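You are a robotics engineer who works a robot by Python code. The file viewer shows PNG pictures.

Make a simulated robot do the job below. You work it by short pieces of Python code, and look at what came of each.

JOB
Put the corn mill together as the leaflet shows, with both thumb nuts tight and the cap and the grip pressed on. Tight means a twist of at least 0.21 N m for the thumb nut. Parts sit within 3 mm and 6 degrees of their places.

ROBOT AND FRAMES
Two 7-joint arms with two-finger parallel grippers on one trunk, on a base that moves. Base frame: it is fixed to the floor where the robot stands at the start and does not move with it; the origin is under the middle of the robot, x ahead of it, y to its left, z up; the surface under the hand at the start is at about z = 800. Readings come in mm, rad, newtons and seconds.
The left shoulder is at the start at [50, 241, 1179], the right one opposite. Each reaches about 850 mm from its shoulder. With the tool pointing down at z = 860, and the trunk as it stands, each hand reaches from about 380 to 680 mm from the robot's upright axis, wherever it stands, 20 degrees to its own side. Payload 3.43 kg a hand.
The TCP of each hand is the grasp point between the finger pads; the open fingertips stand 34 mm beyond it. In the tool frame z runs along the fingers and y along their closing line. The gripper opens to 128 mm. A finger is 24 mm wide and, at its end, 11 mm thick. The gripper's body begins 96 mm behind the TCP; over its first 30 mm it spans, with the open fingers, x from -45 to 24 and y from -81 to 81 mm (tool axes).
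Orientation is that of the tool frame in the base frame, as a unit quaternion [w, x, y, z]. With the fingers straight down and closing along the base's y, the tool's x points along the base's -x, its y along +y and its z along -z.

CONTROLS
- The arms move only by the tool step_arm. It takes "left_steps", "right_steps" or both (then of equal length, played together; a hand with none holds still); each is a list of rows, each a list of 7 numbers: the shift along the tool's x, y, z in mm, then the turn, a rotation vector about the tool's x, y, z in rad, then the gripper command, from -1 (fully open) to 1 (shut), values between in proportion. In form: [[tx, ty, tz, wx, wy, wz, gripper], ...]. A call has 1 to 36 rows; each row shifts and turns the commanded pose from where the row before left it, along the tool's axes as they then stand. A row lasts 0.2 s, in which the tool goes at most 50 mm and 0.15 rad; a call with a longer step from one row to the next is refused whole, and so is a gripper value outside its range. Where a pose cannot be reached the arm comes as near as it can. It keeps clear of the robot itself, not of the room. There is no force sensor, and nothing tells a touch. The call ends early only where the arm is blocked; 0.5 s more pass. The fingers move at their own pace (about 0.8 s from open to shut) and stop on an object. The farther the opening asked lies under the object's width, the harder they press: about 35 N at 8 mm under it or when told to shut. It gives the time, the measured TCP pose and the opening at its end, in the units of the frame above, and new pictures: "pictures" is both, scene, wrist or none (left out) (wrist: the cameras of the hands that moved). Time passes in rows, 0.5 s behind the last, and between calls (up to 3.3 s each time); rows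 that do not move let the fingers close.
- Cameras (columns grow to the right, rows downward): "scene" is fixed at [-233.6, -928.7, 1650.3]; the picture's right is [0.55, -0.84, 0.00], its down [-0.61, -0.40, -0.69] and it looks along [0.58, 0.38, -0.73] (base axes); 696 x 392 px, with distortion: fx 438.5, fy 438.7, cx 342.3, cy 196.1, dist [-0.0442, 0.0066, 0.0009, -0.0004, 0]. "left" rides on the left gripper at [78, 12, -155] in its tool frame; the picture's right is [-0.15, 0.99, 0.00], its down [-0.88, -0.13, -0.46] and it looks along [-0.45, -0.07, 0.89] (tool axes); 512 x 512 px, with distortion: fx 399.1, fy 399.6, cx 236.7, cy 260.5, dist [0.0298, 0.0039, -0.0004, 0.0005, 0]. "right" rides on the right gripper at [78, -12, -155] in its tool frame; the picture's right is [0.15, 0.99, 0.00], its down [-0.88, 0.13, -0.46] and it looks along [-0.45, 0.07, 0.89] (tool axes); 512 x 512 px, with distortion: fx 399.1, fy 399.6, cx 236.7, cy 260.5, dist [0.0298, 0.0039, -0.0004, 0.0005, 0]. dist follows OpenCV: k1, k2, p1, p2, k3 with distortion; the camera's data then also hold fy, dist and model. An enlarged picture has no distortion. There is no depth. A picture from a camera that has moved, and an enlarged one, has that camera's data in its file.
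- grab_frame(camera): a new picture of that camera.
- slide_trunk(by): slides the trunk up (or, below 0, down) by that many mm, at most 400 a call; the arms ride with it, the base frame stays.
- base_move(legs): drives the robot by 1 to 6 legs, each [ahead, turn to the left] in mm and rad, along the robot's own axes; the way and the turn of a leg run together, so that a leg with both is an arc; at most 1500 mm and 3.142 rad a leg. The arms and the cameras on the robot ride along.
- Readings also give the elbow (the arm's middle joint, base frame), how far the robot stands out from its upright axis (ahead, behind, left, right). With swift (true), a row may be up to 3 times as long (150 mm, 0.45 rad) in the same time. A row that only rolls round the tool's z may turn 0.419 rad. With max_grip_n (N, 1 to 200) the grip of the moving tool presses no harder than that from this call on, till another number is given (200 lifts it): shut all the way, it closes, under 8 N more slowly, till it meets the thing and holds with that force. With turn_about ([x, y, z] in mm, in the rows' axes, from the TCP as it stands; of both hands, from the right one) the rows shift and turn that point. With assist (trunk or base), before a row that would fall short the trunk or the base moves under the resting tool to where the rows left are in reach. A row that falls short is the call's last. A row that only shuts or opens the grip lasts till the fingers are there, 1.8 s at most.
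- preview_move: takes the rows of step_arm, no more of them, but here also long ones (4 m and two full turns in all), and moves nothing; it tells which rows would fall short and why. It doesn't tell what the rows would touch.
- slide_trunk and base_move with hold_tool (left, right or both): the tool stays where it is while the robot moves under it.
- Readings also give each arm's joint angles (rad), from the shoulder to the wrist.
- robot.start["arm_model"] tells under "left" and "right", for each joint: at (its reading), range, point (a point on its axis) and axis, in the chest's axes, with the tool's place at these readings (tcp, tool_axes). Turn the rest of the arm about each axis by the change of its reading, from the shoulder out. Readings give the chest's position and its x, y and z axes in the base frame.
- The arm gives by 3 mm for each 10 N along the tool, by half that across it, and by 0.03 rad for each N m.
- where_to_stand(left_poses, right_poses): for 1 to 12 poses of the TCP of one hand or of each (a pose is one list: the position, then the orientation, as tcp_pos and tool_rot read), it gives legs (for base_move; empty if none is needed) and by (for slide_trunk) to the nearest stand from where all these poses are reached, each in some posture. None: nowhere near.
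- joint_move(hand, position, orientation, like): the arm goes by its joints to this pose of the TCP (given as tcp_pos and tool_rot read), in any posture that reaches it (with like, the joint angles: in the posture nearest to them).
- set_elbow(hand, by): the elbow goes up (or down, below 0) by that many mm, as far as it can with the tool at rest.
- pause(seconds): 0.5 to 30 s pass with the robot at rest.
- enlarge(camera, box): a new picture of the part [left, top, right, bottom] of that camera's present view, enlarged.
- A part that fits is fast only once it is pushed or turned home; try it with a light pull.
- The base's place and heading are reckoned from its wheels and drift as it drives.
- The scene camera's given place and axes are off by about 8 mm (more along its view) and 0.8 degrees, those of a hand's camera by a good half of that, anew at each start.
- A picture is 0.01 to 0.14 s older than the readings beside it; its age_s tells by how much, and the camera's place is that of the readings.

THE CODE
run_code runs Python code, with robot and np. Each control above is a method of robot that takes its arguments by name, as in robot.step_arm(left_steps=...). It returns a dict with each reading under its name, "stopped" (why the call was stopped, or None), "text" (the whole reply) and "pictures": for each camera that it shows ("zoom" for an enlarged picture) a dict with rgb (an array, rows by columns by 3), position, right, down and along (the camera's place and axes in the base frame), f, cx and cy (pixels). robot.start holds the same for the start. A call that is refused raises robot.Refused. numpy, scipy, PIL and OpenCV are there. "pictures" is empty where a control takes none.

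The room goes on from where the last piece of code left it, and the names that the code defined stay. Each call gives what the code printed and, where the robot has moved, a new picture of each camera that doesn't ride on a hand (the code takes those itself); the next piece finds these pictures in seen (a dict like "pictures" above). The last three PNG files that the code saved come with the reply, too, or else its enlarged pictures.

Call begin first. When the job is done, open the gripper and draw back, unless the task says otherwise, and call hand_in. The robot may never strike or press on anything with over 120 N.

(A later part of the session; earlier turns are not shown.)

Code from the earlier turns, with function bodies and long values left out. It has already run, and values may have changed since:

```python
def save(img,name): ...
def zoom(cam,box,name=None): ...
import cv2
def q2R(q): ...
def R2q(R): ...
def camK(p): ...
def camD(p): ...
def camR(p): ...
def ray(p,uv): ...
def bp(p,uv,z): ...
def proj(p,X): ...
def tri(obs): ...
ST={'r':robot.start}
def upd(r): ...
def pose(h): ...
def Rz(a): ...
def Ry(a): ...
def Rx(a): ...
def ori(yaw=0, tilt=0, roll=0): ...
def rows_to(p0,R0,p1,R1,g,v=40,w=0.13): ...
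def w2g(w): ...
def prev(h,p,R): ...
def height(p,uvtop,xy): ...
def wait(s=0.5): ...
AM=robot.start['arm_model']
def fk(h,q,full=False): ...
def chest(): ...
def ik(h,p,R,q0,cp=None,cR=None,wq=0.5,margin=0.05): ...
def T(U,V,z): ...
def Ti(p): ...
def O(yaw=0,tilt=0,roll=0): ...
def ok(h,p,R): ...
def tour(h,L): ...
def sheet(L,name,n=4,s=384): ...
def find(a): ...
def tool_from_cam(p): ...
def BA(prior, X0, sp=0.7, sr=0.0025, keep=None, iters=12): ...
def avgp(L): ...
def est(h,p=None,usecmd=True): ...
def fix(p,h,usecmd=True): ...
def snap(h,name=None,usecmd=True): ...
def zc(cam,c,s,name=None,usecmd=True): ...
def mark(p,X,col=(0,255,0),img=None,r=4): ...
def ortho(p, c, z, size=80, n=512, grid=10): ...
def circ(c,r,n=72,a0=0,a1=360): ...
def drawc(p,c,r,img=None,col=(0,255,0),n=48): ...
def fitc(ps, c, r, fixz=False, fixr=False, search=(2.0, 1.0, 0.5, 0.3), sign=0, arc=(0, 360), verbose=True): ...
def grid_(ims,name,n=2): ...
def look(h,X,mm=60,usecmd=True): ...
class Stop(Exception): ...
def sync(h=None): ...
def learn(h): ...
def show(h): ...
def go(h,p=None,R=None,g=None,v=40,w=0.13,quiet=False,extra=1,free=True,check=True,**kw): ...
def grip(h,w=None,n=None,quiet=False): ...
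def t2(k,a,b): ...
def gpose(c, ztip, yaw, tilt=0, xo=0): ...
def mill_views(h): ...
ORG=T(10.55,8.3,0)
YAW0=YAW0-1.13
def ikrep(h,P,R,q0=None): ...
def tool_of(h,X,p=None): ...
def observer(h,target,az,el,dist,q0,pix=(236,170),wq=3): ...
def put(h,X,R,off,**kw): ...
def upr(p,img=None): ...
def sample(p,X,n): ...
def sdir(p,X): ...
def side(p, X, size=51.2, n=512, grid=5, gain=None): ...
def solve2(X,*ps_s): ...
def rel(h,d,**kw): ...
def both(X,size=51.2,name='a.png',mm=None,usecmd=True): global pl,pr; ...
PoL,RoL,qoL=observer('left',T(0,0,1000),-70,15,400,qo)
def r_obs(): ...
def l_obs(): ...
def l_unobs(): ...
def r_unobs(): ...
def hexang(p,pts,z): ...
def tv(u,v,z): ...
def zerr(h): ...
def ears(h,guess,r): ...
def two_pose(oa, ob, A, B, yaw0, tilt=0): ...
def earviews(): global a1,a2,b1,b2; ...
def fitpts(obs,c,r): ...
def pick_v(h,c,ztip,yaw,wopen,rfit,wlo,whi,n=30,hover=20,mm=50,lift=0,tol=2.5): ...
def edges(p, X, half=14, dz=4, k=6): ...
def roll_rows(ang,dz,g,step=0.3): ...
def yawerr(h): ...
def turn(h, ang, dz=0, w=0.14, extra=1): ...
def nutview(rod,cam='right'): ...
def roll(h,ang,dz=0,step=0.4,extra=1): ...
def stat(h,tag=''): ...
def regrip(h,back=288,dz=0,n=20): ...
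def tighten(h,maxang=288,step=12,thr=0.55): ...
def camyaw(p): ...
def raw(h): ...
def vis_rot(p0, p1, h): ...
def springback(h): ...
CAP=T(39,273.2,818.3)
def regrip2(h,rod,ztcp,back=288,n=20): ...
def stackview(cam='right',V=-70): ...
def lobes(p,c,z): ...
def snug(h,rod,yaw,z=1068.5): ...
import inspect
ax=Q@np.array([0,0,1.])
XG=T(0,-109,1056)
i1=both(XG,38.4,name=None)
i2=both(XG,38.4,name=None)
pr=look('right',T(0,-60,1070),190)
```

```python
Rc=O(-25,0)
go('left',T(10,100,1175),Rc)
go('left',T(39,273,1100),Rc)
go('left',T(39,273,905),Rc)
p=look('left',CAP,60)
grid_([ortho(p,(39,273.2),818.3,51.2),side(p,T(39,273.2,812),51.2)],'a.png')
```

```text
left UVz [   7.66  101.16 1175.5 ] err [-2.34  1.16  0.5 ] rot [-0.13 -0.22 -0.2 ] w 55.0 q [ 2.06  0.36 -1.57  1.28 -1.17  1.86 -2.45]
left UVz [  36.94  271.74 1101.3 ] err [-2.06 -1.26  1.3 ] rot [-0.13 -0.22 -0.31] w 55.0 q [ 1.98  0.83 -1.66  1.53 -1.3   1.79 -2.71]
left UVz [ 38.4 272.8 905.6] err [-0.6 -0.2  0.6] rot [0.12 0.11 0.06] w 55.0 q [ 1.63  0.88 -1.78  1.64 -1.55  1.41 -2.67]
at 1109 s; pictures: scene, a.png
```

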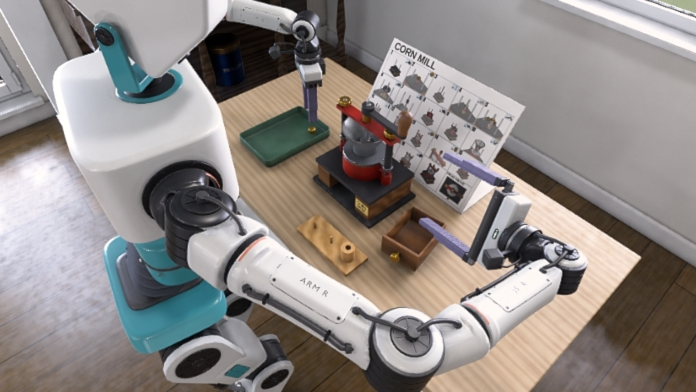

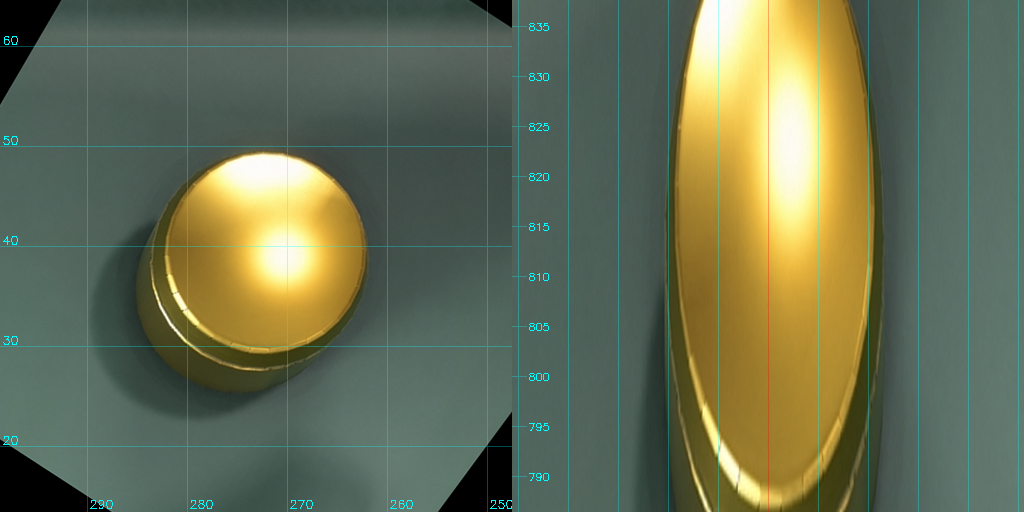

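```python
CAP=T(39.3,272.4,818.3)
offc,img=pick_v('left',CAP,806.0,-25,45,9.8,18,24,n=30,hover=15)
save(img,'a.png')
print(offc)
```

```text
circle [ 39.44 272.66 818.3 ] r 9.98 mad 0.040 n 90
left UVz [ 38.03 273.32 840.3 ] err [-1.34  0.79  0.3 ] rot [0.12 0.11 0.06] w 45.0 q [ 1.53  0.85 -1.85  1.59 -1.6   1.27 -2.67]
left UVz [ 38.1  273.44 840.2 ] err [-1.07  0.79  0.16] rot [0.1  0.09 0.05] w 20.4 q [ 1.53  0.85 -1.85  1.59 -1.6   1.27 -2.67]
circle [ 38.59 272.95 818.3 ] r 9.98 mad 0.044 n 81
in hand [-0.1  -0.27 21.72]
[-0.1  -0.27 21.72]
at 1115 s; pictures: scene, a.png
```

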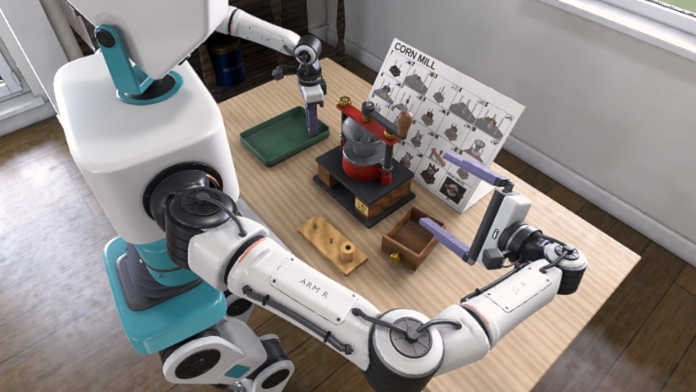

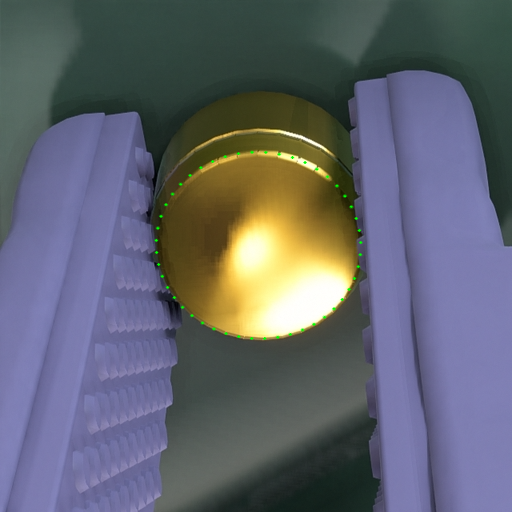

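```python
offb=offc+np.array([0,0,15.3])
TIP=T(0,0.7,1087.7)
go('left',T(39,273,900),Rc,v=25)
go('left',T(39,273,1165),Rc)
put('left',TIP+[0,0,40],Rc,offb)
put('left',TIP+[0,0,10],Rc,offb,v=15)
wait()
ims=both(TIP+[0,0,5],51.2)
```

```text
left UVz [ 38.41 273.11 901.9 ] err [-0.59  0.11  1.9 ] rot [ 0.11 -0.01  0.06] w 20.3 q [ 1.63  0.88 -1.79  1.64 -1.54  1.4  -2.67]
left UVz [  38.01  272.68 1165.9 ] err [-0.99 -0.32  0.9 ] rot [0.  0.  0.2] w 20.3 q [ 2.05  0.76 -1.59  1.39 -1.27  1.93 -2.74]
left UVz [   0.24    0.7  1164.6 ] err [ 0.21 -0.29 -0.12] rot [-0.01 -0.11  0.31] w 20.3 q [ 2.03  0.07 -1.57  1.03 -1.19  1.83 -2.4 ]
left UVz [   1.87    0.45 1133.7 ] err [ 1.85 -0.53 -1.02] rot [0.   0.   0.31] w 20.3 q [ 2.    0.09 -1.61  1.11 -1.19  1.76 -2.38]
at 1121 s; pictures: scene, a.png
```

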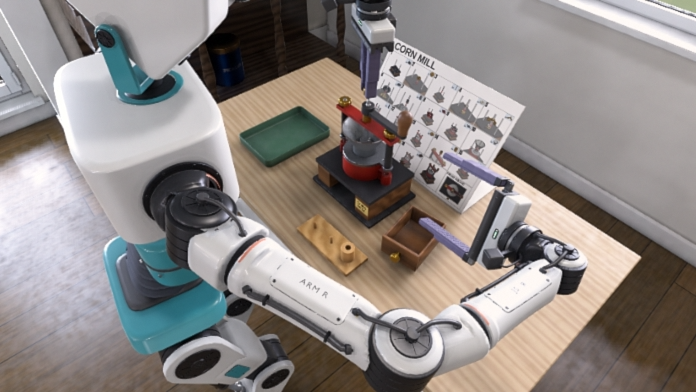

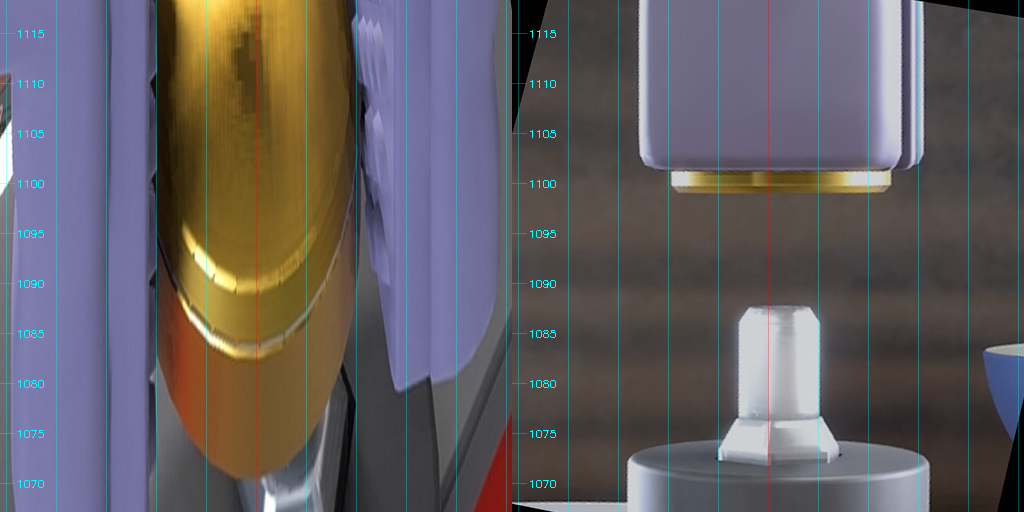

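```python
pl=look('left',TIP+[0,0,-10],60)
a=side(pl,TIP+[0,0,-20],76.8)
b=ortho(pl,(0,0.7),1087.7,51.2)
grid_([a,b,pl['rgb']],'a.png')
```

```text
at 1121 s; pictures: a.png
```

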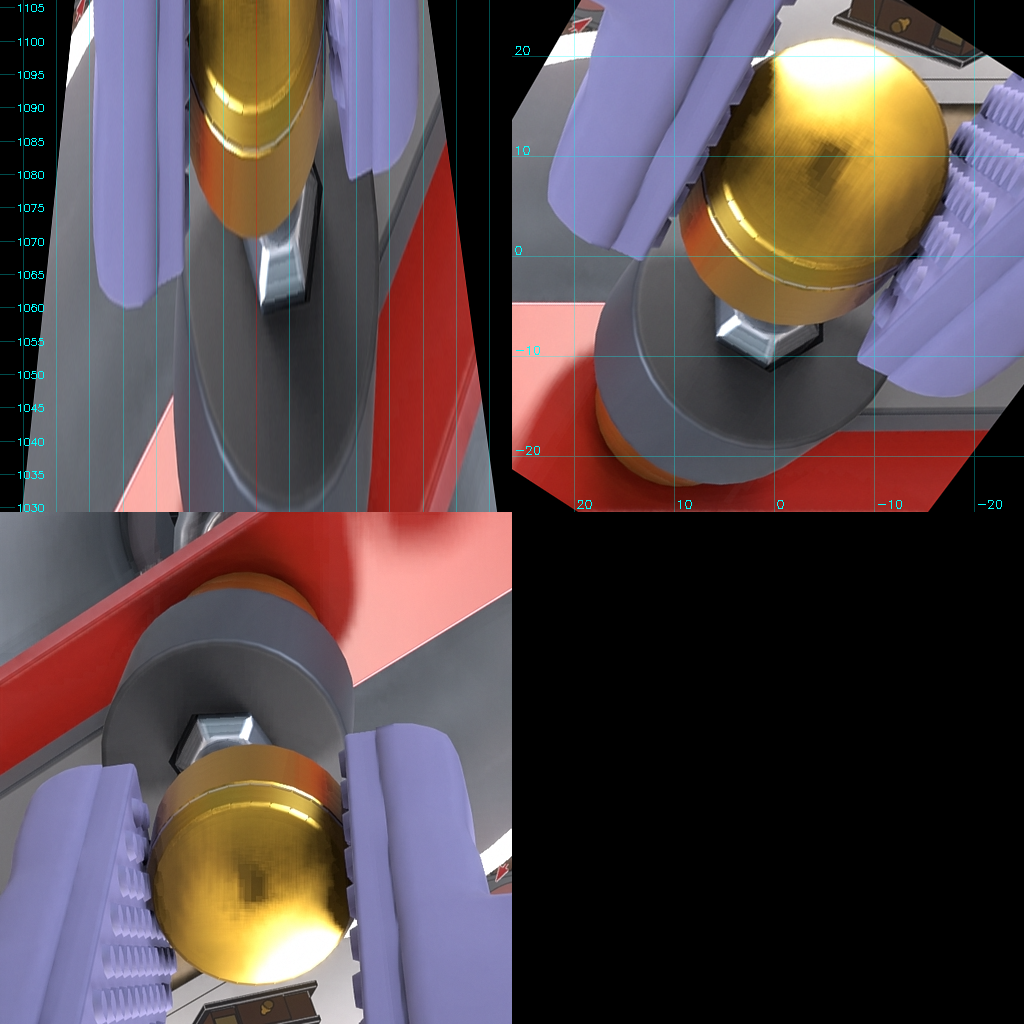

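```python
rel('left',[0,0,22],v=10); wait()
pl=look('left',TIP+[0,0,5],60)
a=side(pl,TIP+[0,0,0],76.8)
b=ortho(pl,(0,0.7),1087.7,51.2)
grid_([a,b],'a.png')
print(Ti(pl['position']),Ti(pr['position']))
```

```text
left UVz [   0.19    2.25 1155.7 ] err [-0.11  1.34 -0.87] rot [0.   0.   0.16] w 20.3 q [ 2.03  0.08 -1.59  1.06 -1.18  1.8  -2.4 ]
[ -64.57   47.66 1309.95] [-146.68 -422.37 1103.51]
at 1122 s; pictures: scene, a.png
```

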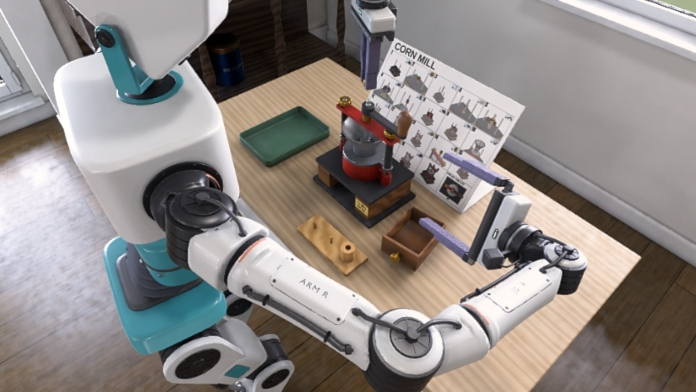

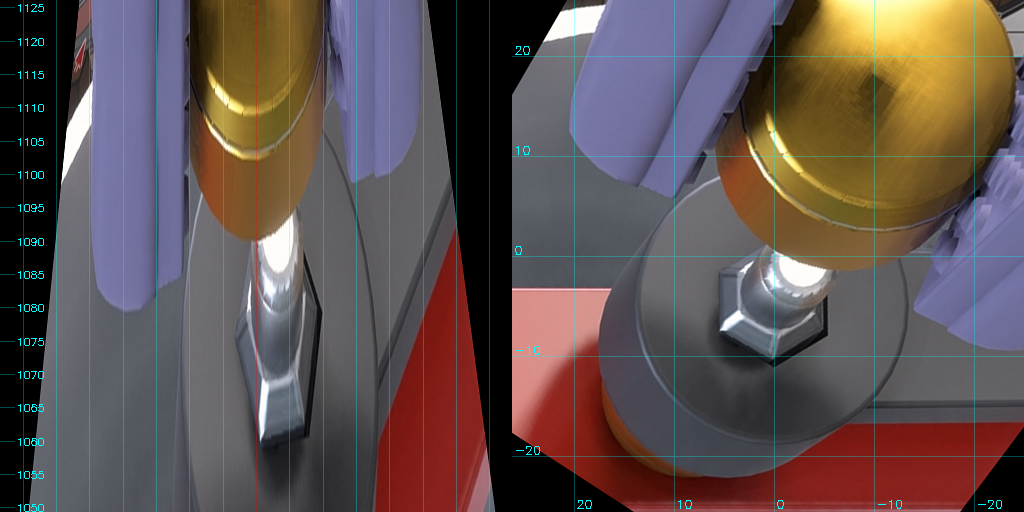

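```python
d=solve2(TIP,(pl,3.4),(pr,-0.2))
TIP2=TIP+d+np.array([0,0,0.])
rel('left',d); wait()
pl=look('left',TIP+[0,0,5],60); a=side(pl,TIP+[0,0,0],51.2)
rel('left',[0,0,-29],v=10); wait()
ims=both(TIP+[0,0,-8],51.2,name=None)
grid_([a]+ims,'a.png',3)
```

```text
dUV [-1.33 -3.23]
left UVz [  -0.94   -1.32 1156.9 ] err [0.09 1.01 0.33] rot [0.   0.   0.16] w 20.3 q [ 2.03  0.06 -1.59  1.05 -1.18  1.8  -2.39]
left UVz [  -0.83   -2.02 1128.3 ] err [0.2  0.31 0.73] rot [0.   0.   0.16] w 20.3 q [ 1.98  0.09 -1.61  1.12 -1.2   1.75 -2.36]
at 1125 s; pictures: scene, a.png
```

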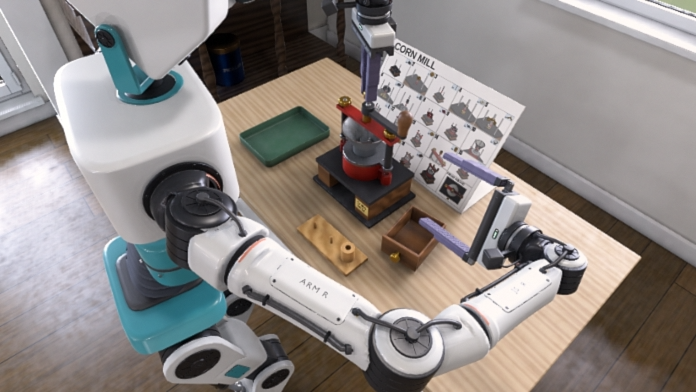

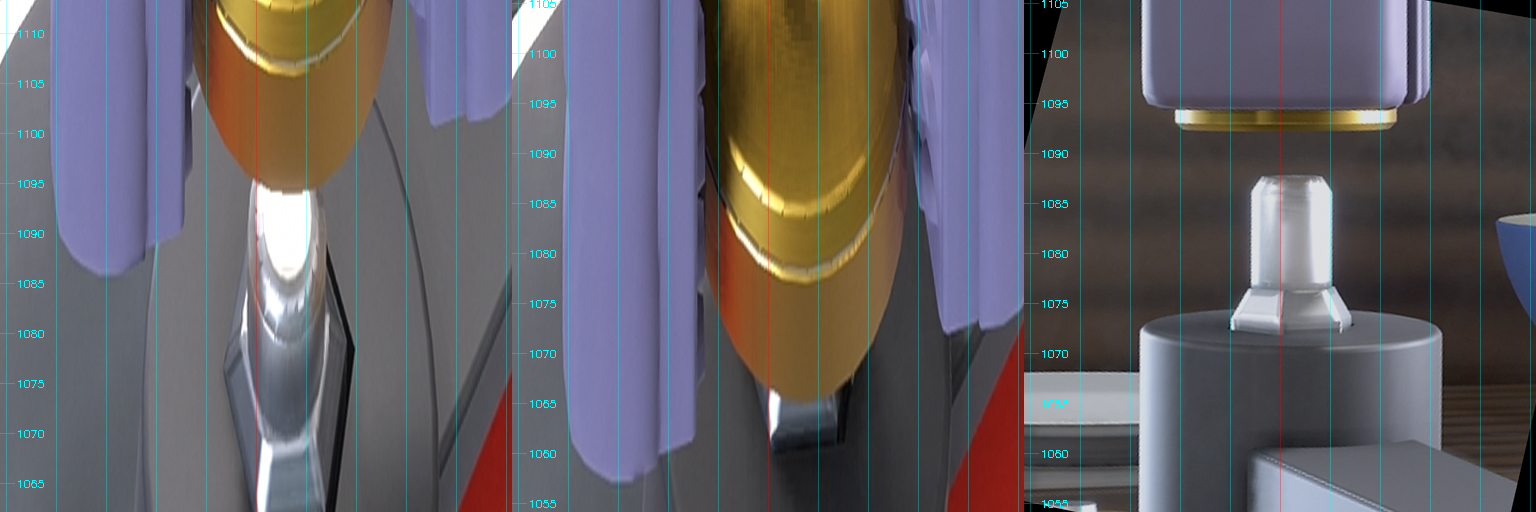

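```python
d=solve2(TIP,(pl,-0.25),(pr,0.5))
rel('left',d+[0,0,-3],v=3)
ims0=both(TIP+[0,0,-5],38.4,name=None)
for i in range(5):
    rel('left',[0,0,-2.5],v=3)
    if zerr('left')>3: break
ims=both(TIP+[0,0,-5],38.4,name=None)
grid_([ims0[1],ims[1]],'a.png')
```

```text
dUV [ 0.51 -0.04]
left UVz [  -0.08   -1.07 1125.2 ] err [0.44 1.31 0.63] rot [0.   0.   0.16] w 20.3 q [ 1.98  0.09 -1.61  1.13 -1.2   1.74 -2.36]
left UVz [  -0.74   -1.99 1121.  ] err [-0.22  0.38 -1.07] rot [0.   0.   0.16] w 20.3 q [ 1.97  0.1  -1.61  1.14 -1.2   1.74 -2.36]
left UVz [   0.06   -2.59 1119.  ] err [ 0.58 -0.22 -0.57] rot [0.   0.   0.16] w 20.3 q [ 1.97  0.1  -1.61  1.14 -1.21  1.74 -2.35]
left UVz [   0.53   -2.76 1117.7 ] err [ 1.05 -0.39  0.63] rot [0.   0.   0.16] w 20.3 q [ 1.97  0.1  -1.61  1.14 -1.21  1.73 -2.35]
left UVz [  -0.91   -2.46 1114.2 ] err [-0.39 -0.09 -0.37] rot [ 0.11 -0.01  0.16] w 20.3 q [ 1.96  0.1  -1.61  1.15 -1.21  1.72 -2.35]
left UVz [   0.17   -3.29 1113.5 ] err [ 0.68 -0.92  1.43] rot [0.   0.   0.16] w 20.3 q [ 1.96  0.1  -1.62  1.16 -1.22  1.72 -2.35]
at 1129 s; pictures: scene, a.png
```

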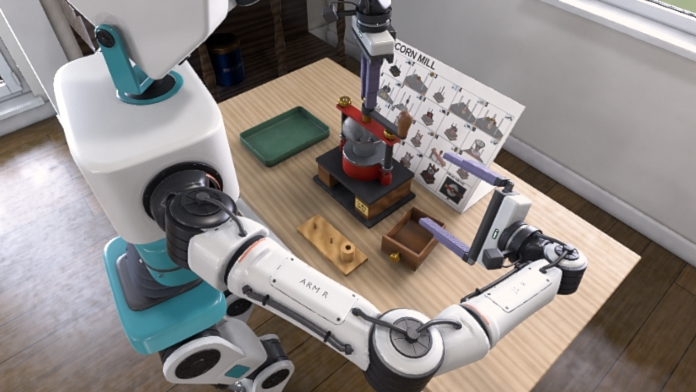

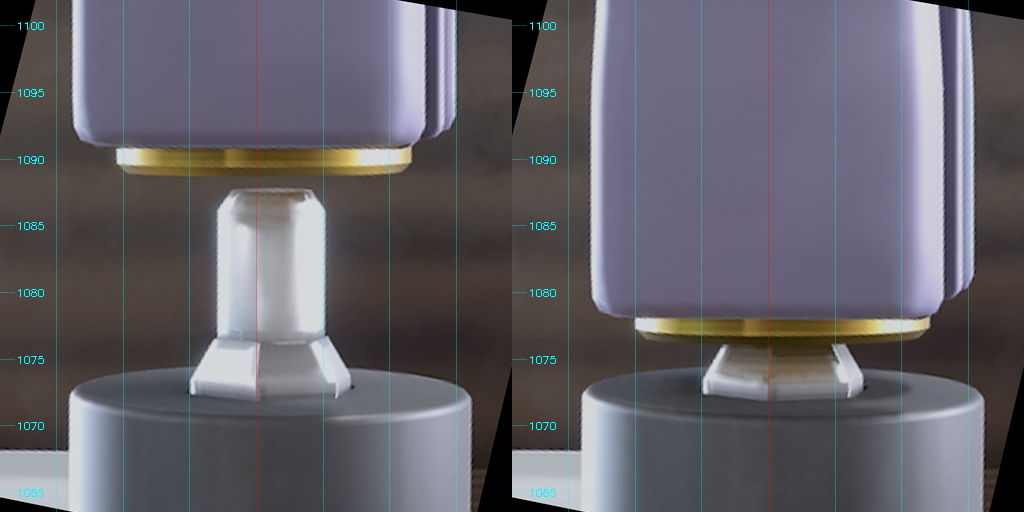

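```python
for i in range(6):
    rel('left',[0,0,-2.0],v=3)
    if zerr('left')>8: break
wait(0.6)
ims=both(TIP+[0,0,-5],38.4,name=None)
grid_([ims0[1],ims[1]],'a.png')
```

```text
left UVz [   0.04   -3.22 1113.4 ] err [ 0.56 -0.85  3.33] rot [-0.01 -0.11  0.16] w 20.3 q [ 1.96  0.1  -1.62  1.16 -1.22  1.72 -2.35]
left UVz [  -0.05   -3.25 1113.3 ] err [ 0.46 -0.88  5.23] rot [-0.01 -0.11  0.16] w 20.3 q [ 1.96  0.1  -1.61  1.16 -1.22  1.72 -2.35]
left UVz [  -0.08   -3.15 1113.3 ] err [ 0.44 -0.78  7.23] rot [ 0.1  -0.24  0.16] w 20.3 q [ 1.96  0.1  -1.61  1.16 -1.22  1.72 -2.35]
left UVz [  -0.27   -3.21 1113.1 ] err [ 0.24 -0.84  9.03] rot [-0.25 -0.33  0.16] w 20.4 q [ 1.96  0.1  -1.61  1.16 -1.22  1.72 -2.35]
at 1132 s; pictures: scene, a.png
```

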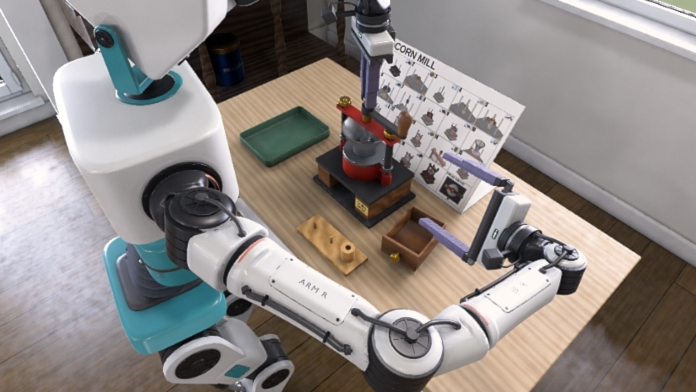

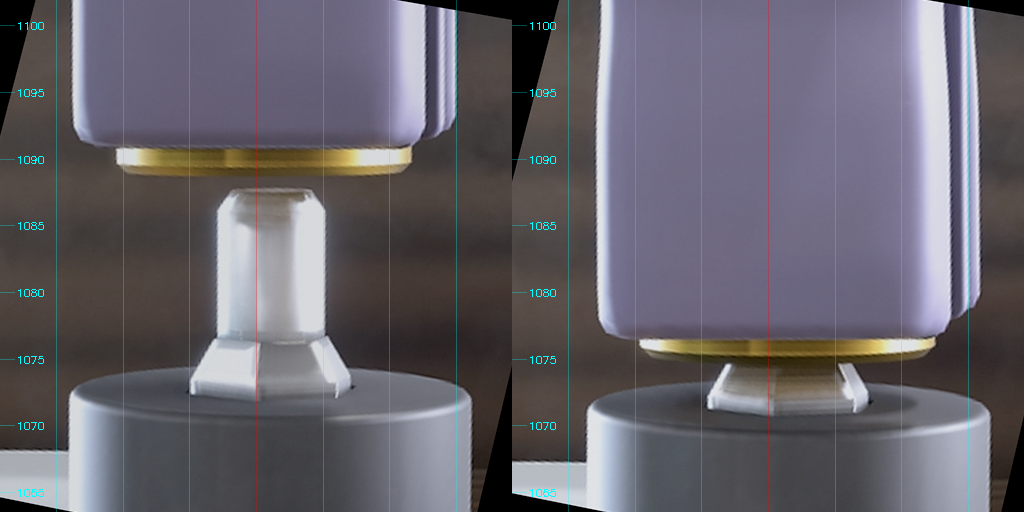

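```python
rel('left',[0,0,8.5],v=4); wait()
i0=both(TIP+[0,0,-10],38.4,name=None)[1]
rel('left',[0,0,2.0],v=2); wait()
i1=both(TIP+[0,0,-10],38.4,name=None)[1]
rel('left',[0,0,1.5],v=2); wait()
i2=both(TIP+[0,0,-10],38.4,name=None)[1]
show('left')
grid_([i0,i1,i2],'a.png',3)
```

```text
left UVz [   0.39   -3.33 1113.6 ] err [ 0.91 -0.96  1.03] rot [-0.11  0.01  0.01] w 20.3 q [ 1.96  0.1  -1.61  1.16 -1.22  1.72 -2.35]
left UVz [   0.64   -3.46 1113.7 ] err [ 1.15 -1.09 -0.87] rot [0.01 0.11 0.01] w 20.3 q [ 1.96  0.1  -1.61  1.15 -1.22  1.72 -2.35]
left UVz [  -0.56   -3.3  1114.3 ] err [-0.04 -0.92 -1.77] rot [0.01 0.11 0.01] w 20.3 q [ 1.96  0.1  -1.61  1.15 -1.22  1.73 -2.35]
left UVz [  -0.66   -3.32 1114.3 ] err [-0.14 -0.95 -1.77] rot [0.01 0.11 0.01] w 20.3 q [ 1.96  0.1  -1.61  1.15 -1.22  1.73 -2.35]
at 1135 s; pictures: scene, a.png
```

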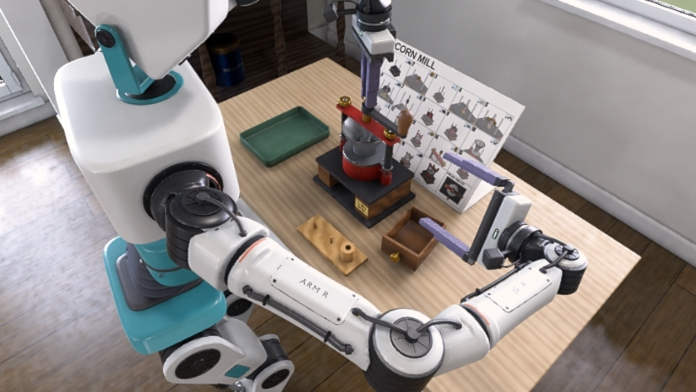

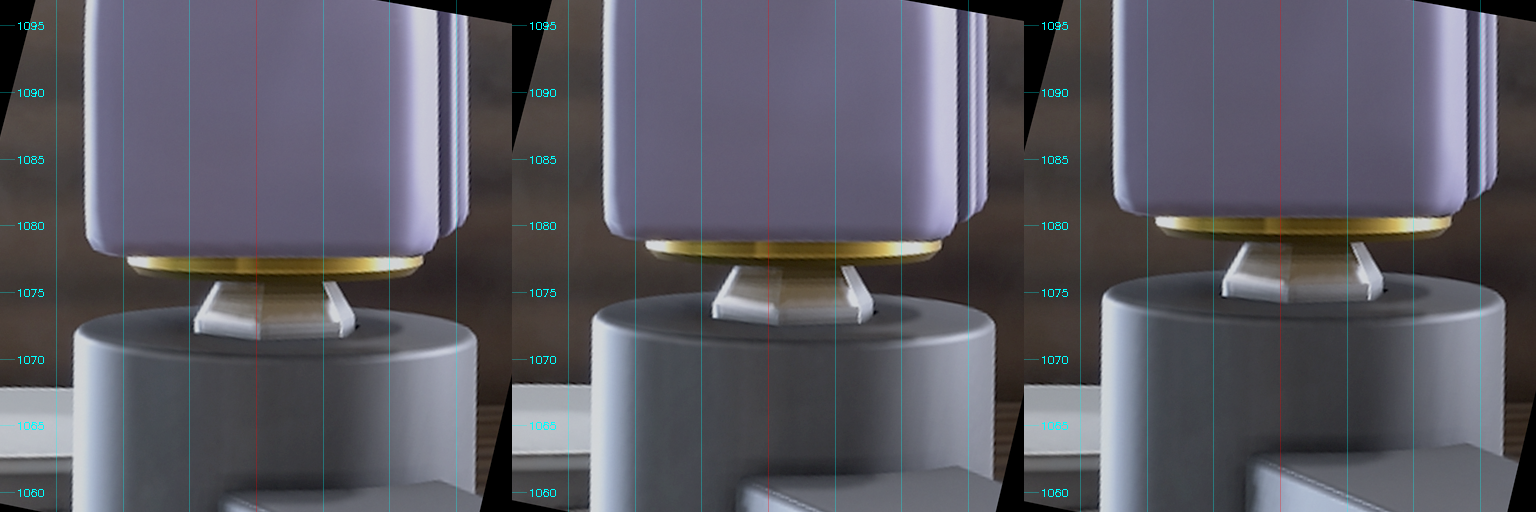

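```python
rel('left',[0,0,-7.0],v=2); wait()
rel('left',[0,0,3.5],v=3)
grip('left',45); wait()
rel('left',[0,0,60],v=20,free=True)
pr=look('right',T(0,-60,1070),190)
grid_([side(pr,T(0,-55,1070),153.6,grid=10), side(look('right',T(0,0,1070),60),T(0,0,1070),51.2)],'a.png')
```

```text
left UVz [  -0.25   -2.58 1112.2 ] err [ 0.27 -0.21  3.13] rot [-0.11  0.01  0.01] w 20.3 q [ 1.96  0.1  -1.61  1.16 -1.22  1.72 -2.35]
left UVz [  -0.     -2.71 1112.2 ] err [ 0.51 -0.34 -0.37] rot [ 0.11 -0.01  0.12] w 20.3 q [ 1.96  0.1  -1.61  1.15 -1.22  1.72 -2.35]
left UVz [  -0.     -2.71 1112.3 ] err [ 0.51 -0.34 -0.27] rot [ 0.11 -0.01  0.12] w 45.3 q [ 1.96  0.1  -1.61  1.15 -1.22  1.72 -2.35]
left UVz [  -1.21   -1.82 1171.9 ] err [-0.69  0.55 -0.67] rot [ 0.11 -0.01  0.12] w 45.3 q [ 2.04  0.05 -1.56  1.   -1.18  1.84 -2.41]
at 1140 s; pictures: scene, a.png
```

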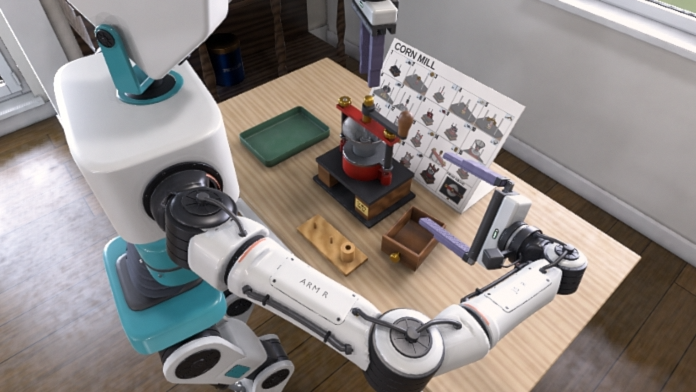

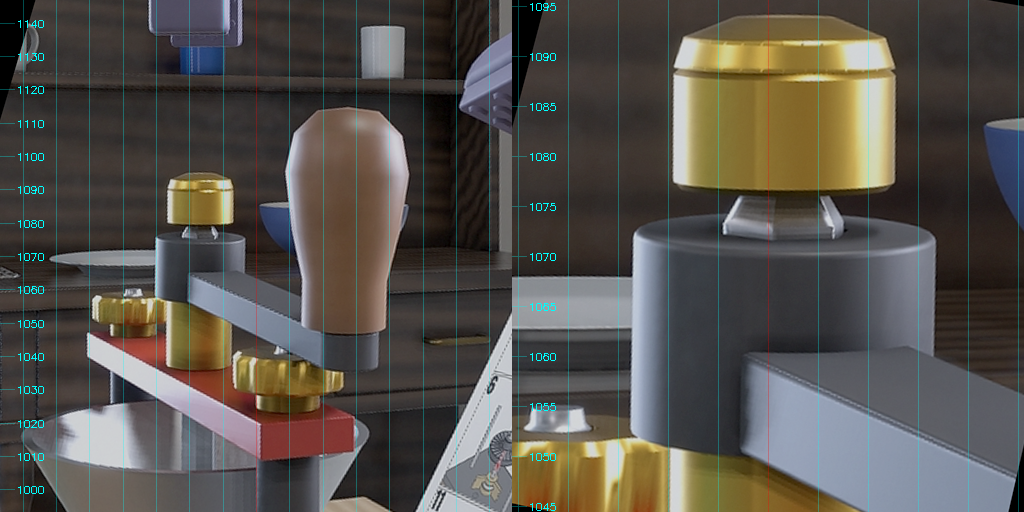

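```python
go('left',T(-110,60,1172),O(-20,10),g=w2g(100))
go('left',T(-170,70,1000),O(-25,20))
rel('right',[0,0,90],v=30,free=True)
go('right',T(-100,-230,1140),O(20,20))
go('right',T(-70,-225,1000),O(10,10))
pl=snap('left'); pr=snap('right')
grid_([pl['rgb'],pr['rgb']],'a.png')
print(Ti(pl['position']),Ti(pr['position']))
```

```text
left UVz [-109.58   60.   1172.  ] err [0.42 0.   0.  ] rot [ 0.02 -0.03  0.14] w 99.7 q [ 2.18  0.41 -1.51  1.81 -1.12  1.67 -1.89]
left UVz [-169.12   70.49 1000.5 ] err [0.88 0.49 0.5 ] rot [ 0.2   0.14 -0.06] w 99.7 q [ 2.    0.43 -1.74  2.4  -1.64  1.33 -1.44]
right UVz [ -65.31 -291.95 1143.5 ] err [ 0.12 -0.17 -0.03] rot [-0.03  0.19  0.22] w 127.6 q [ 1.47  1.17 -1.39  1.23 -0.26  1.59 -2.63]
right UVz [-100.18 -231.05 1139.3 ] err [-0.18 -1.05 -0.7 ] rot [ 0.13 -0.02 -0.19] w 127.6 q [ 1.96  1.07 -1.4   2.   -1.34  1.63 -2.66]
right UVz [ -71.17 -225.47  998.9 ] err [-1.17 -0.47 -1.1 ] rot [ 0.36 -0.03  0.  ] w 127.6 q [ 1.73  0.96 -1.59  1.95 -1.55  1.5  -2.47]
[-276.52  136.69 1118.69] [-162.39 -250.66 1130.66]
at 1149 s; pictures: scene, a.png
```

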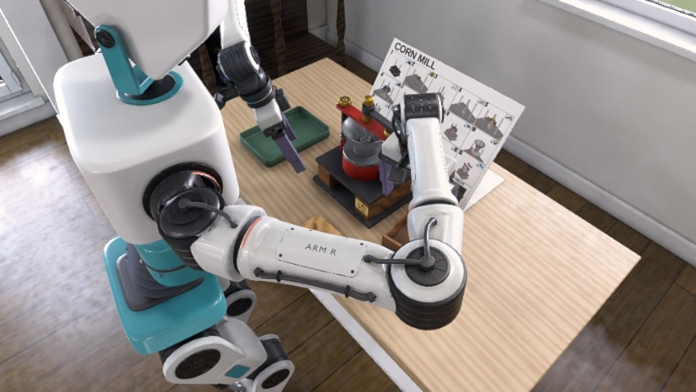

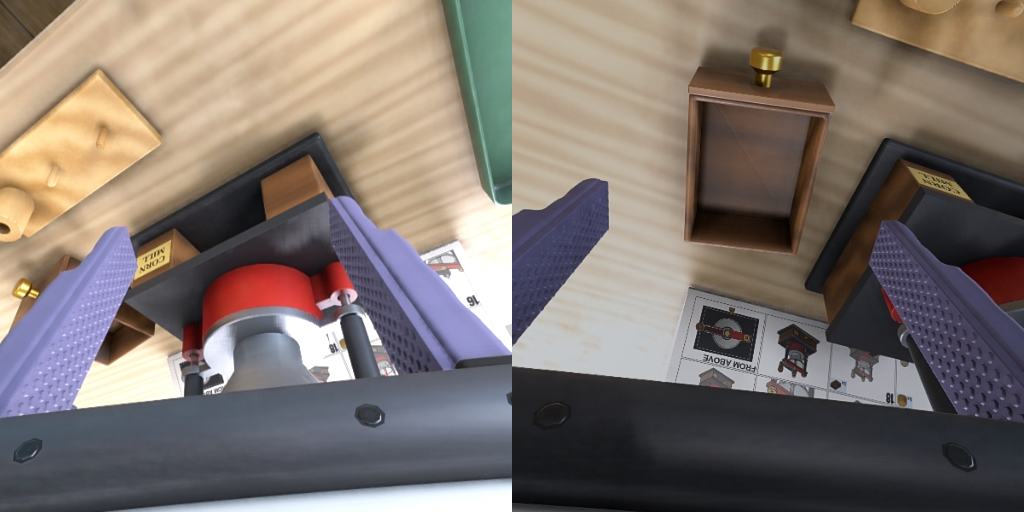

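```python
D1=look('right',T(-40,-205,835),190)
M1=look('left',T(-80,0,845),240)
go('left',T(-190,0,960),O(-5,22),quiet=True); wait()
M2=look('left',T(-80,0,845),240)
go('right',T(-110,-250,960),O(25,20),quiet=True); wait()
D2=look('right',T(-40,-205,835),190)
grid_([D1['rgb'],D2['rgb'],M1['rgb'],M2['rgb']],'a.png',2)
```

```text
at 1152 s; pictures: scene, a.png
```

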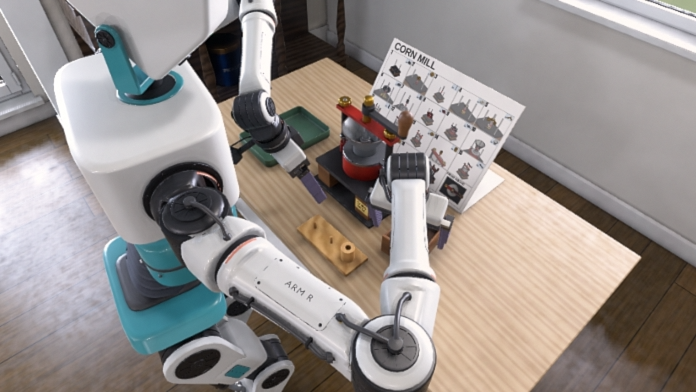

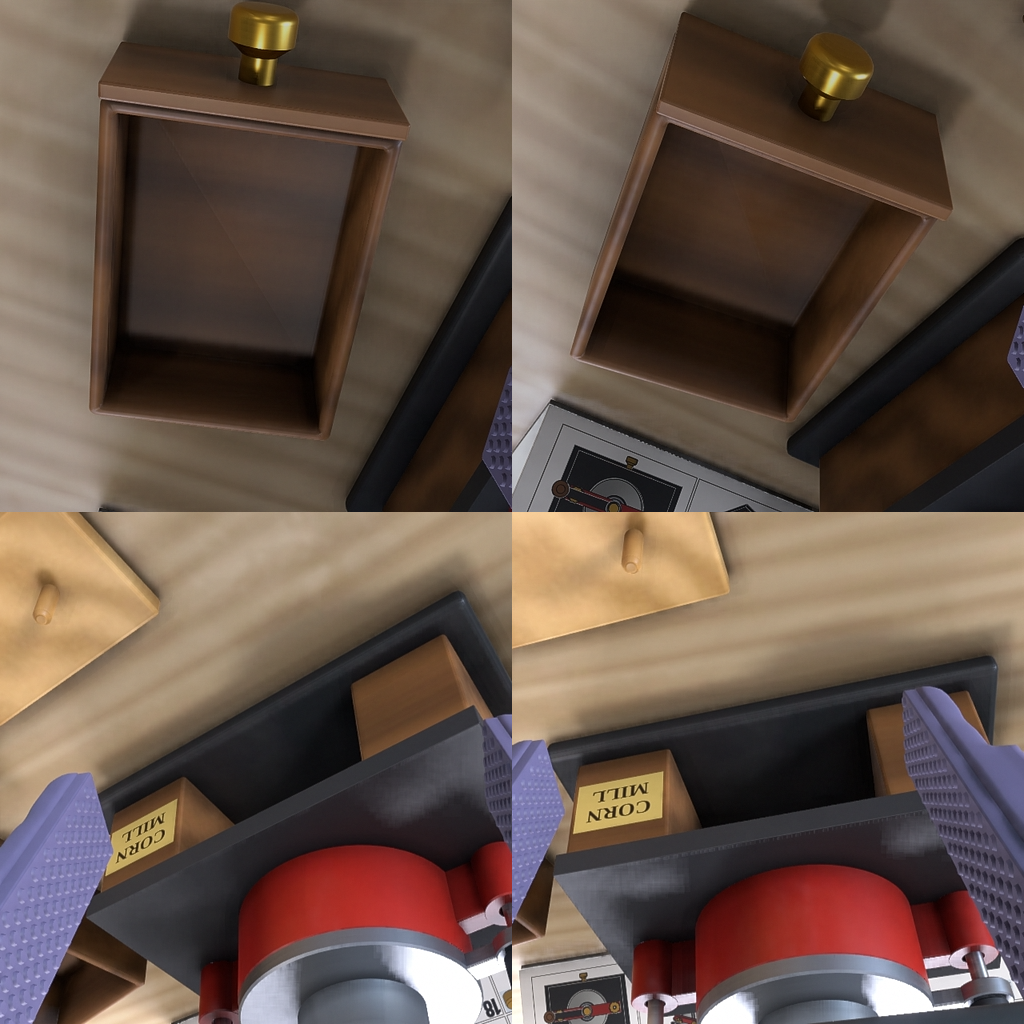

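```python
def tt(n,a,pa,b,pb):
    X,e=tri([(a,pa),(b,pb)]); print(n,Ti(X).round(1),np.round(e,2)); return X
tt('panel top -V',D1,(99,84),D2,(146,101)); tt('panel top +V',D1,(410,126),D2,(440,208))
tt('panel bot -V',D1,(122,41),D2,(171,13)); tt('panel bot +V',D1,(386,79),D2,(424,114))
tt('back top -V',D1,(90,410),D2,(58,355)); tt('back top +V',D1,(327,438),D2,(279,421))
tt('knob',D1,(264,14),D2,(328,52))
tt('L in bot',M1,(351,172),M2,(354,198)); tt('R in bot',M1,(184,266),M2,(156,237))
tt('top FR top',M1,(87,401),M2,(43,360)); tt('top FR bot',M1,(93,389),M2,(44,344))
tt('base FL',M1,(461,80),M2,(483,145))
tt('stand corner',M1,(159,97),M2,(217,80))
```

```text
panel top -V [ -86.  -272.   858.5] [0.29 0.29]
panel top +V [-104.2 -176.8  855.8] [0.17 0.17]
panel bot -V [ -87.7 -271.6  804.7] [0.18 0.18]
panel bot +V [-105.2 -177.6  802. ] [0.02 0.02]
back top -V [  36.7 -247.9  851.3] [0.02 0.02]
back top +V [  18.8 -154.   851.5] [0.23 0.23]
knob [-115.4 -228.8  829.2] [0.12 0.12]
L in bot [-73.4  50.8 812.5] [0.01 0.01]
R in bot [-72.6 -51.5 812.3] [0.54 0.54]
top FR top [ -77.9 -101.8  882.8] [0.09 0.09]
top FR bot [ -72.4 -105.5  869.4] [0.5 0.5]
base FL [-84.1 114.4 805.9] [0.55 0.55]
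stand corner [-153.3   -0.   809.7] [0.47 0.47]
at 1152 s; pictures: none, as the robot has not moved
```

```python
tt('peg top',M1,(43,105),M2,(119,55)); tt('peg base',M1,(48,80),M2,(121,25))
def front(p,U,Vc,zc_,size,n=768,grid=10):
    a=(np.arange(n)-n/2)*size/n
    VV,ZZ=np.meshgrid(Vc-a,zc_-a)
    W=np.stack([np.full_like(VV,U),VV,ZZ],-1).reshape(-1,3)@Rz(YAW0).T+ORG
    img=sample(p,W,n); img=(255*(img/255.)**0.6).astype(np.uint8); ov=img.copy(); k=n/size
    for g in np.arange(np.ceil((Vc-size/2)/grid)*grid,Vc+size/2,grid):
        i=int(round(n/2-(g-Vc)*k)); cv2.line(ov,(i,0),(i,n),(0,255,255),1)
        for im in (img,ov): cv2.putText(im,'%d'%g,(i+2,n-4),0,.4,(0,255,255),1)
    for g in np.arange(np.ceil((zc_-size/2)/grid)*grid,zc_+size/2,grid):
        i=int(round(n/2-(g-zc_)*k)); cv2.line(ov,(0,i),(n,i),(0,255,255),1)
        for im in (img,ov): cv2.putText(im,'%d'%g,(2,i-2),0,.4,(0,255,255),1)
    return cv2.addWeighted(img,.75,ov,.25,0)
M2b=look('left',T(-75,0,845),150)
save(np.hstack([front(M1,-73,0,845,153.6),front(M2b,-73,0,845,153.6)]),'a.png')
save(np.hstack([ortho(D1,(-45,-212),851.3,192,768),ortho(D2,(-45,-212),851.3,192,768)]),'b.png')
print(ORG)
```

```text
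peg top [-186.   -31.2  831.6] [0.12 0.12]
peg base [-188.   -30.7  814. ] [0.34 0.34]
[ 492.38 -532.8     0.  ]
at 1152 s; pictures: a.png, b.png
```

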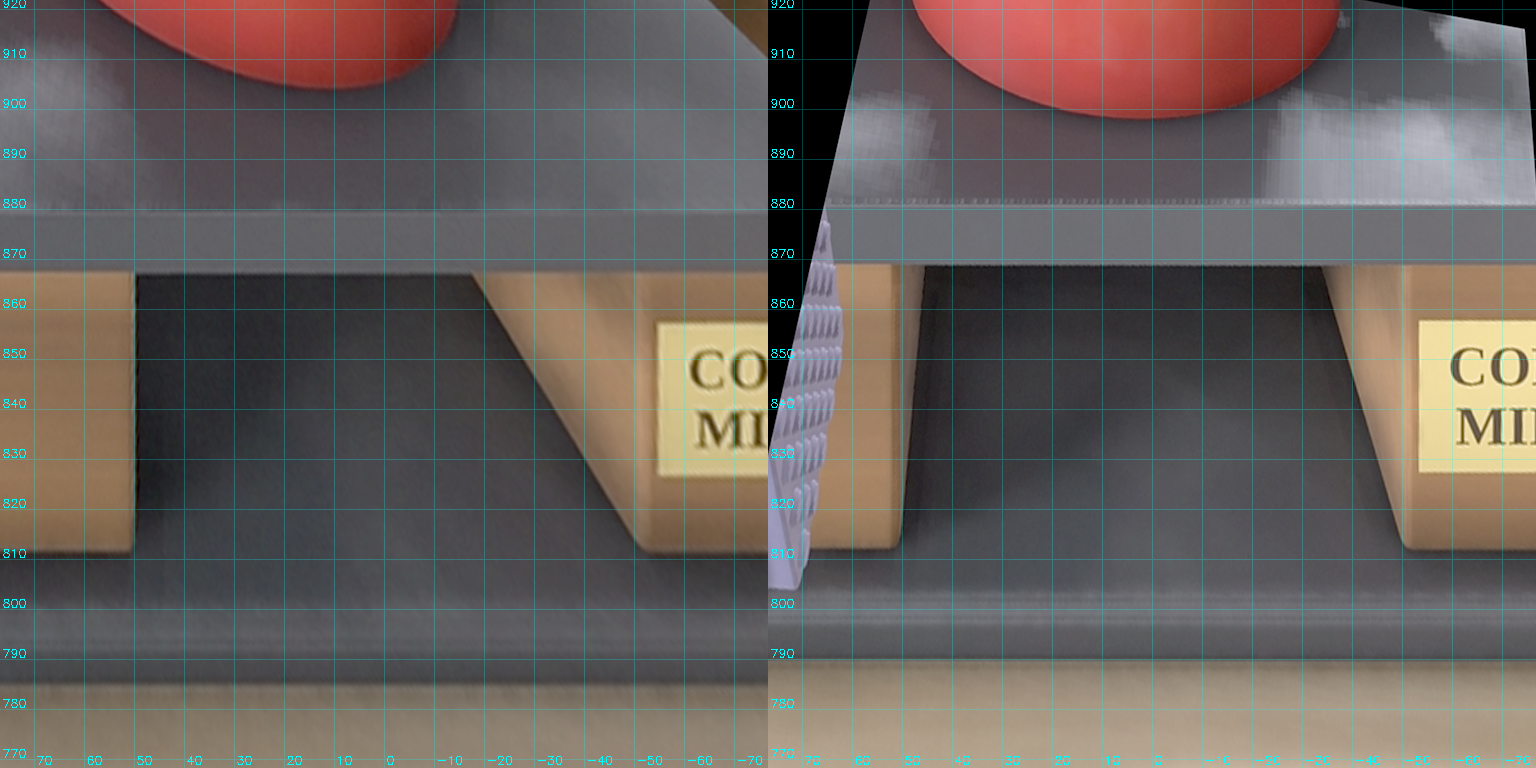

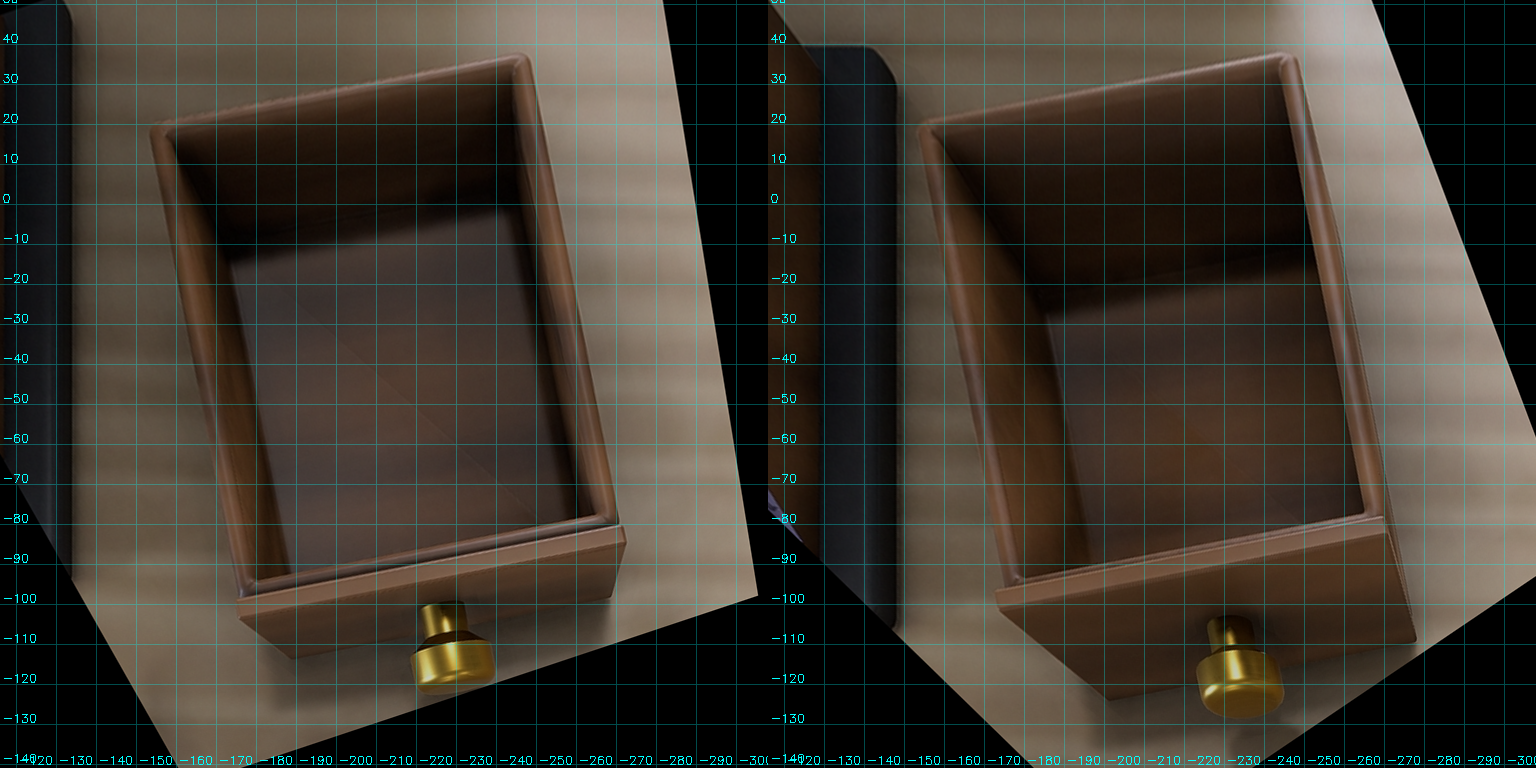

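```python
print(Ti(PoL), (Rz(-YAW0)@RoL).round(2))
for P,R in ((T(-75,-220,850),O(10.8,22)),(T(-190,0,880),O(0,10)),(T(-175,0,870),O(0,22)),(T(-105,0,862),O(0,22)),(T(-170,-100,960),O(5,10))):
    print(ikrep('right',P,R))
```

```text
[ -40.48  225.67 1053.73] [[-0.89 -0.45  0.1 ]
 [-0.18  0.13 -0.98]
 [ 0.43 -0.88 -0.19]]
('e 0.0', array([ 1.34,  1.05, -1.69,  2.09, -2.12,  1.08, -2.31]), 'elbow', array([-354., -457., 1138.]), 'wrist', array([-162., -236., 1069.]))
('e 0.0', array([ 1.39,  0.32, -1.67,  2.21, -1.97,  1.58, -1.4 ]), 'elbow', array([-199., -299., 1122.]), 'wrist', array([-231.,    0., 1112.]))
('e 0.0', array([ 1.22,  0.32, -1.65,  2.28, -2.32,  1.72, -1.38]), 'elbow', array([-211., -296., 1075.]), 'wrist', array([-263.,    0., 1089.]))
('e 0.0', array([ 1.28,  0.33, -1.65,  2.06, -2.27,  1.56, -1.55]), 'elbow', array([-207., -300., 1093.]), 'wrist', array([-193.,    0., 1081.]))
('e 0.0', array([ 1.68,  0.72, -1.63,  2.33, -1.67,  1.49, -1.76]), 'elbow', array([-264., -399., 1204.]), 'wrist', array([-211., -103., 1192.]))
at 1152 s; pictures: none, as the robot has not moved
```

```python
print(ST['r'].keys())
ql=np.array(ST['r']['left_joints']) if 'left_joints' in ST['r'] else None
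print(ql, np.array(AM['left']['range']))
tg=T(-130,0,845)
for q0 in ([2.0,0.9,-1.7,2.2,-1.6,1.3,-1.4],[1.5,1.0,-1.7,2.2,-1.0,1.3,1.0],[1.5,1.0,-1.7,2.2,-1.0,1.3,-2.6],[1.2,1.0,-1.7,2.0,-0.5,1.5,0],[1.2,1.0,-1.2,2.0,0.5,1.5,2.5]):
    for el,dist in ((12,330),(25,330)):
        observer('left',tg,-85,el,dist,np.array(q0))
```

```text
dict_keys(['stopped', 'text', 'time', 'left_tcp_pos', 'left_tool_rot', 'left_width', 'left_joint angles', 'left_elbow', 'right_tcp_pos', 'right_tool_rot', 'right_width', 'right_joint angles', 'right_elbow', 'trunk travel left (down, up)', 'robot x, y, heading', 'stands out', 'chest position', 'chest axes', 'pictures', 'arm_model', "right joints allow a turn about the tool's z of", "left joints allow a turn about the tool's z of", 'left hand out of reach, approached as far as the arm can'])
None [[-1.15  2.97]
 [-0.4   2.57]
 [-2.57  2.57]
 [ 0.03  2.51]
 [-2.86  2.86]
 [-2.01  2.01]
 [-3.    3.  ]]
e 23.8 [ 1.58  1.35 -2.37  2.31 -2.66 -0.17 -2.8 ] tcp [-150.  137.  908.] z [ 0.18 -0.91 -0.39] x [ 0.04  0.4  -0.92] elbow [-278.  585. 1165.] wrist [-192.  350.  999.]
e 0.2 [ 0.91  1.23 -1.42  1.88 -0.51  0.82 -2.8 ] tcp [-104.  153.  906.] z [-0.15 -0.92 -0.35] x [-0.88 -0.03  0.47] elbow [-262.  568. 1106.] wrist [-68. 371. 989.]
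e 0.1 [ 1.27  1.45 -1.92  2.31 -0.63  0.28  1.56] tcp [-152.  149.  917.] z [ 0.11 -0.89 -0.44] x [-0.05  0.43 -0.9 ] elbow [-306.  596. 1156.] wrist [-178.  360. 1020.]
e 0.3 [ 1.76  1.26 -2.11  2.26 -1.    0.52  2.8 ] tcp [-128.  132.  947.] z [-0.03 -0.79 -0.61] x [-0.58  0.51 -0.63] elbow [-250.  572. 1189.] wrist [-120.  319. 1091.]
e 0.1 [ 0.58  1.11 -1.45  1.61  0.06  1.   -2.8 ] tcp [-124.  167.  846.] z [-0.03 -1.    0.01] x [-0.31  0.02  0.95] elbow [-276.  554. 1050.] wrist [-117.  403.  843.]
e 0.1 [ 0.96  1.23 -1.5   1.87 -0.45  0.8  -2.8 ] tcp [-105.  154.  904.] z [-0.15 -0.93 -0.33] x [-0.85 -0.05  0.53] elbow [-261.  569. 1110.] wrist [-70. 374. 983.]
e 0.7 [ 0.63  1.44 -1.68  2.31  0.92  0.35 -1.45] tcp [-183.  153.  886.] z [ 0.31 -0.91 -0.26] x [ 0.86  0.39 -0.33] elbow [-324.  598. 1130.] wrist [-257.  369.  948.]
e 0.3 [ 0.42  1.34 -1.26  2.03  0.01  0.57 -2.15] tcp [-146.  163.  878.] z [ 0.11 -0.97 -0.19] x [ 0.28 -0.15  0.95] elbow [-316.  589. 1100.] wrist [-173.  393.  923.]
e 0.1 [ 1.03  1.15 -1.77  1.68 -0.06  0.94  2.8 ] tcp [-104.  162.  876.] z [-0.16 -0.97 -0.17] x [-0.94  0.09  0.33] elbow [-240.  554. 1101.] wrist [-67. 392. 915.]
e 0.3 [ 1.83  1.13 -2.37  2.   -0.26  0.63  2.8 ] tcp [-106.  143.  928.] z [-0.16 -0.86 -0.48] x [-0.97  0.21 -0.07] elbow [-220.  551. 1202.] wrist [ -70.  346. 1043.]
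at 1152 s; pictures: none, as the robot has not moved
```

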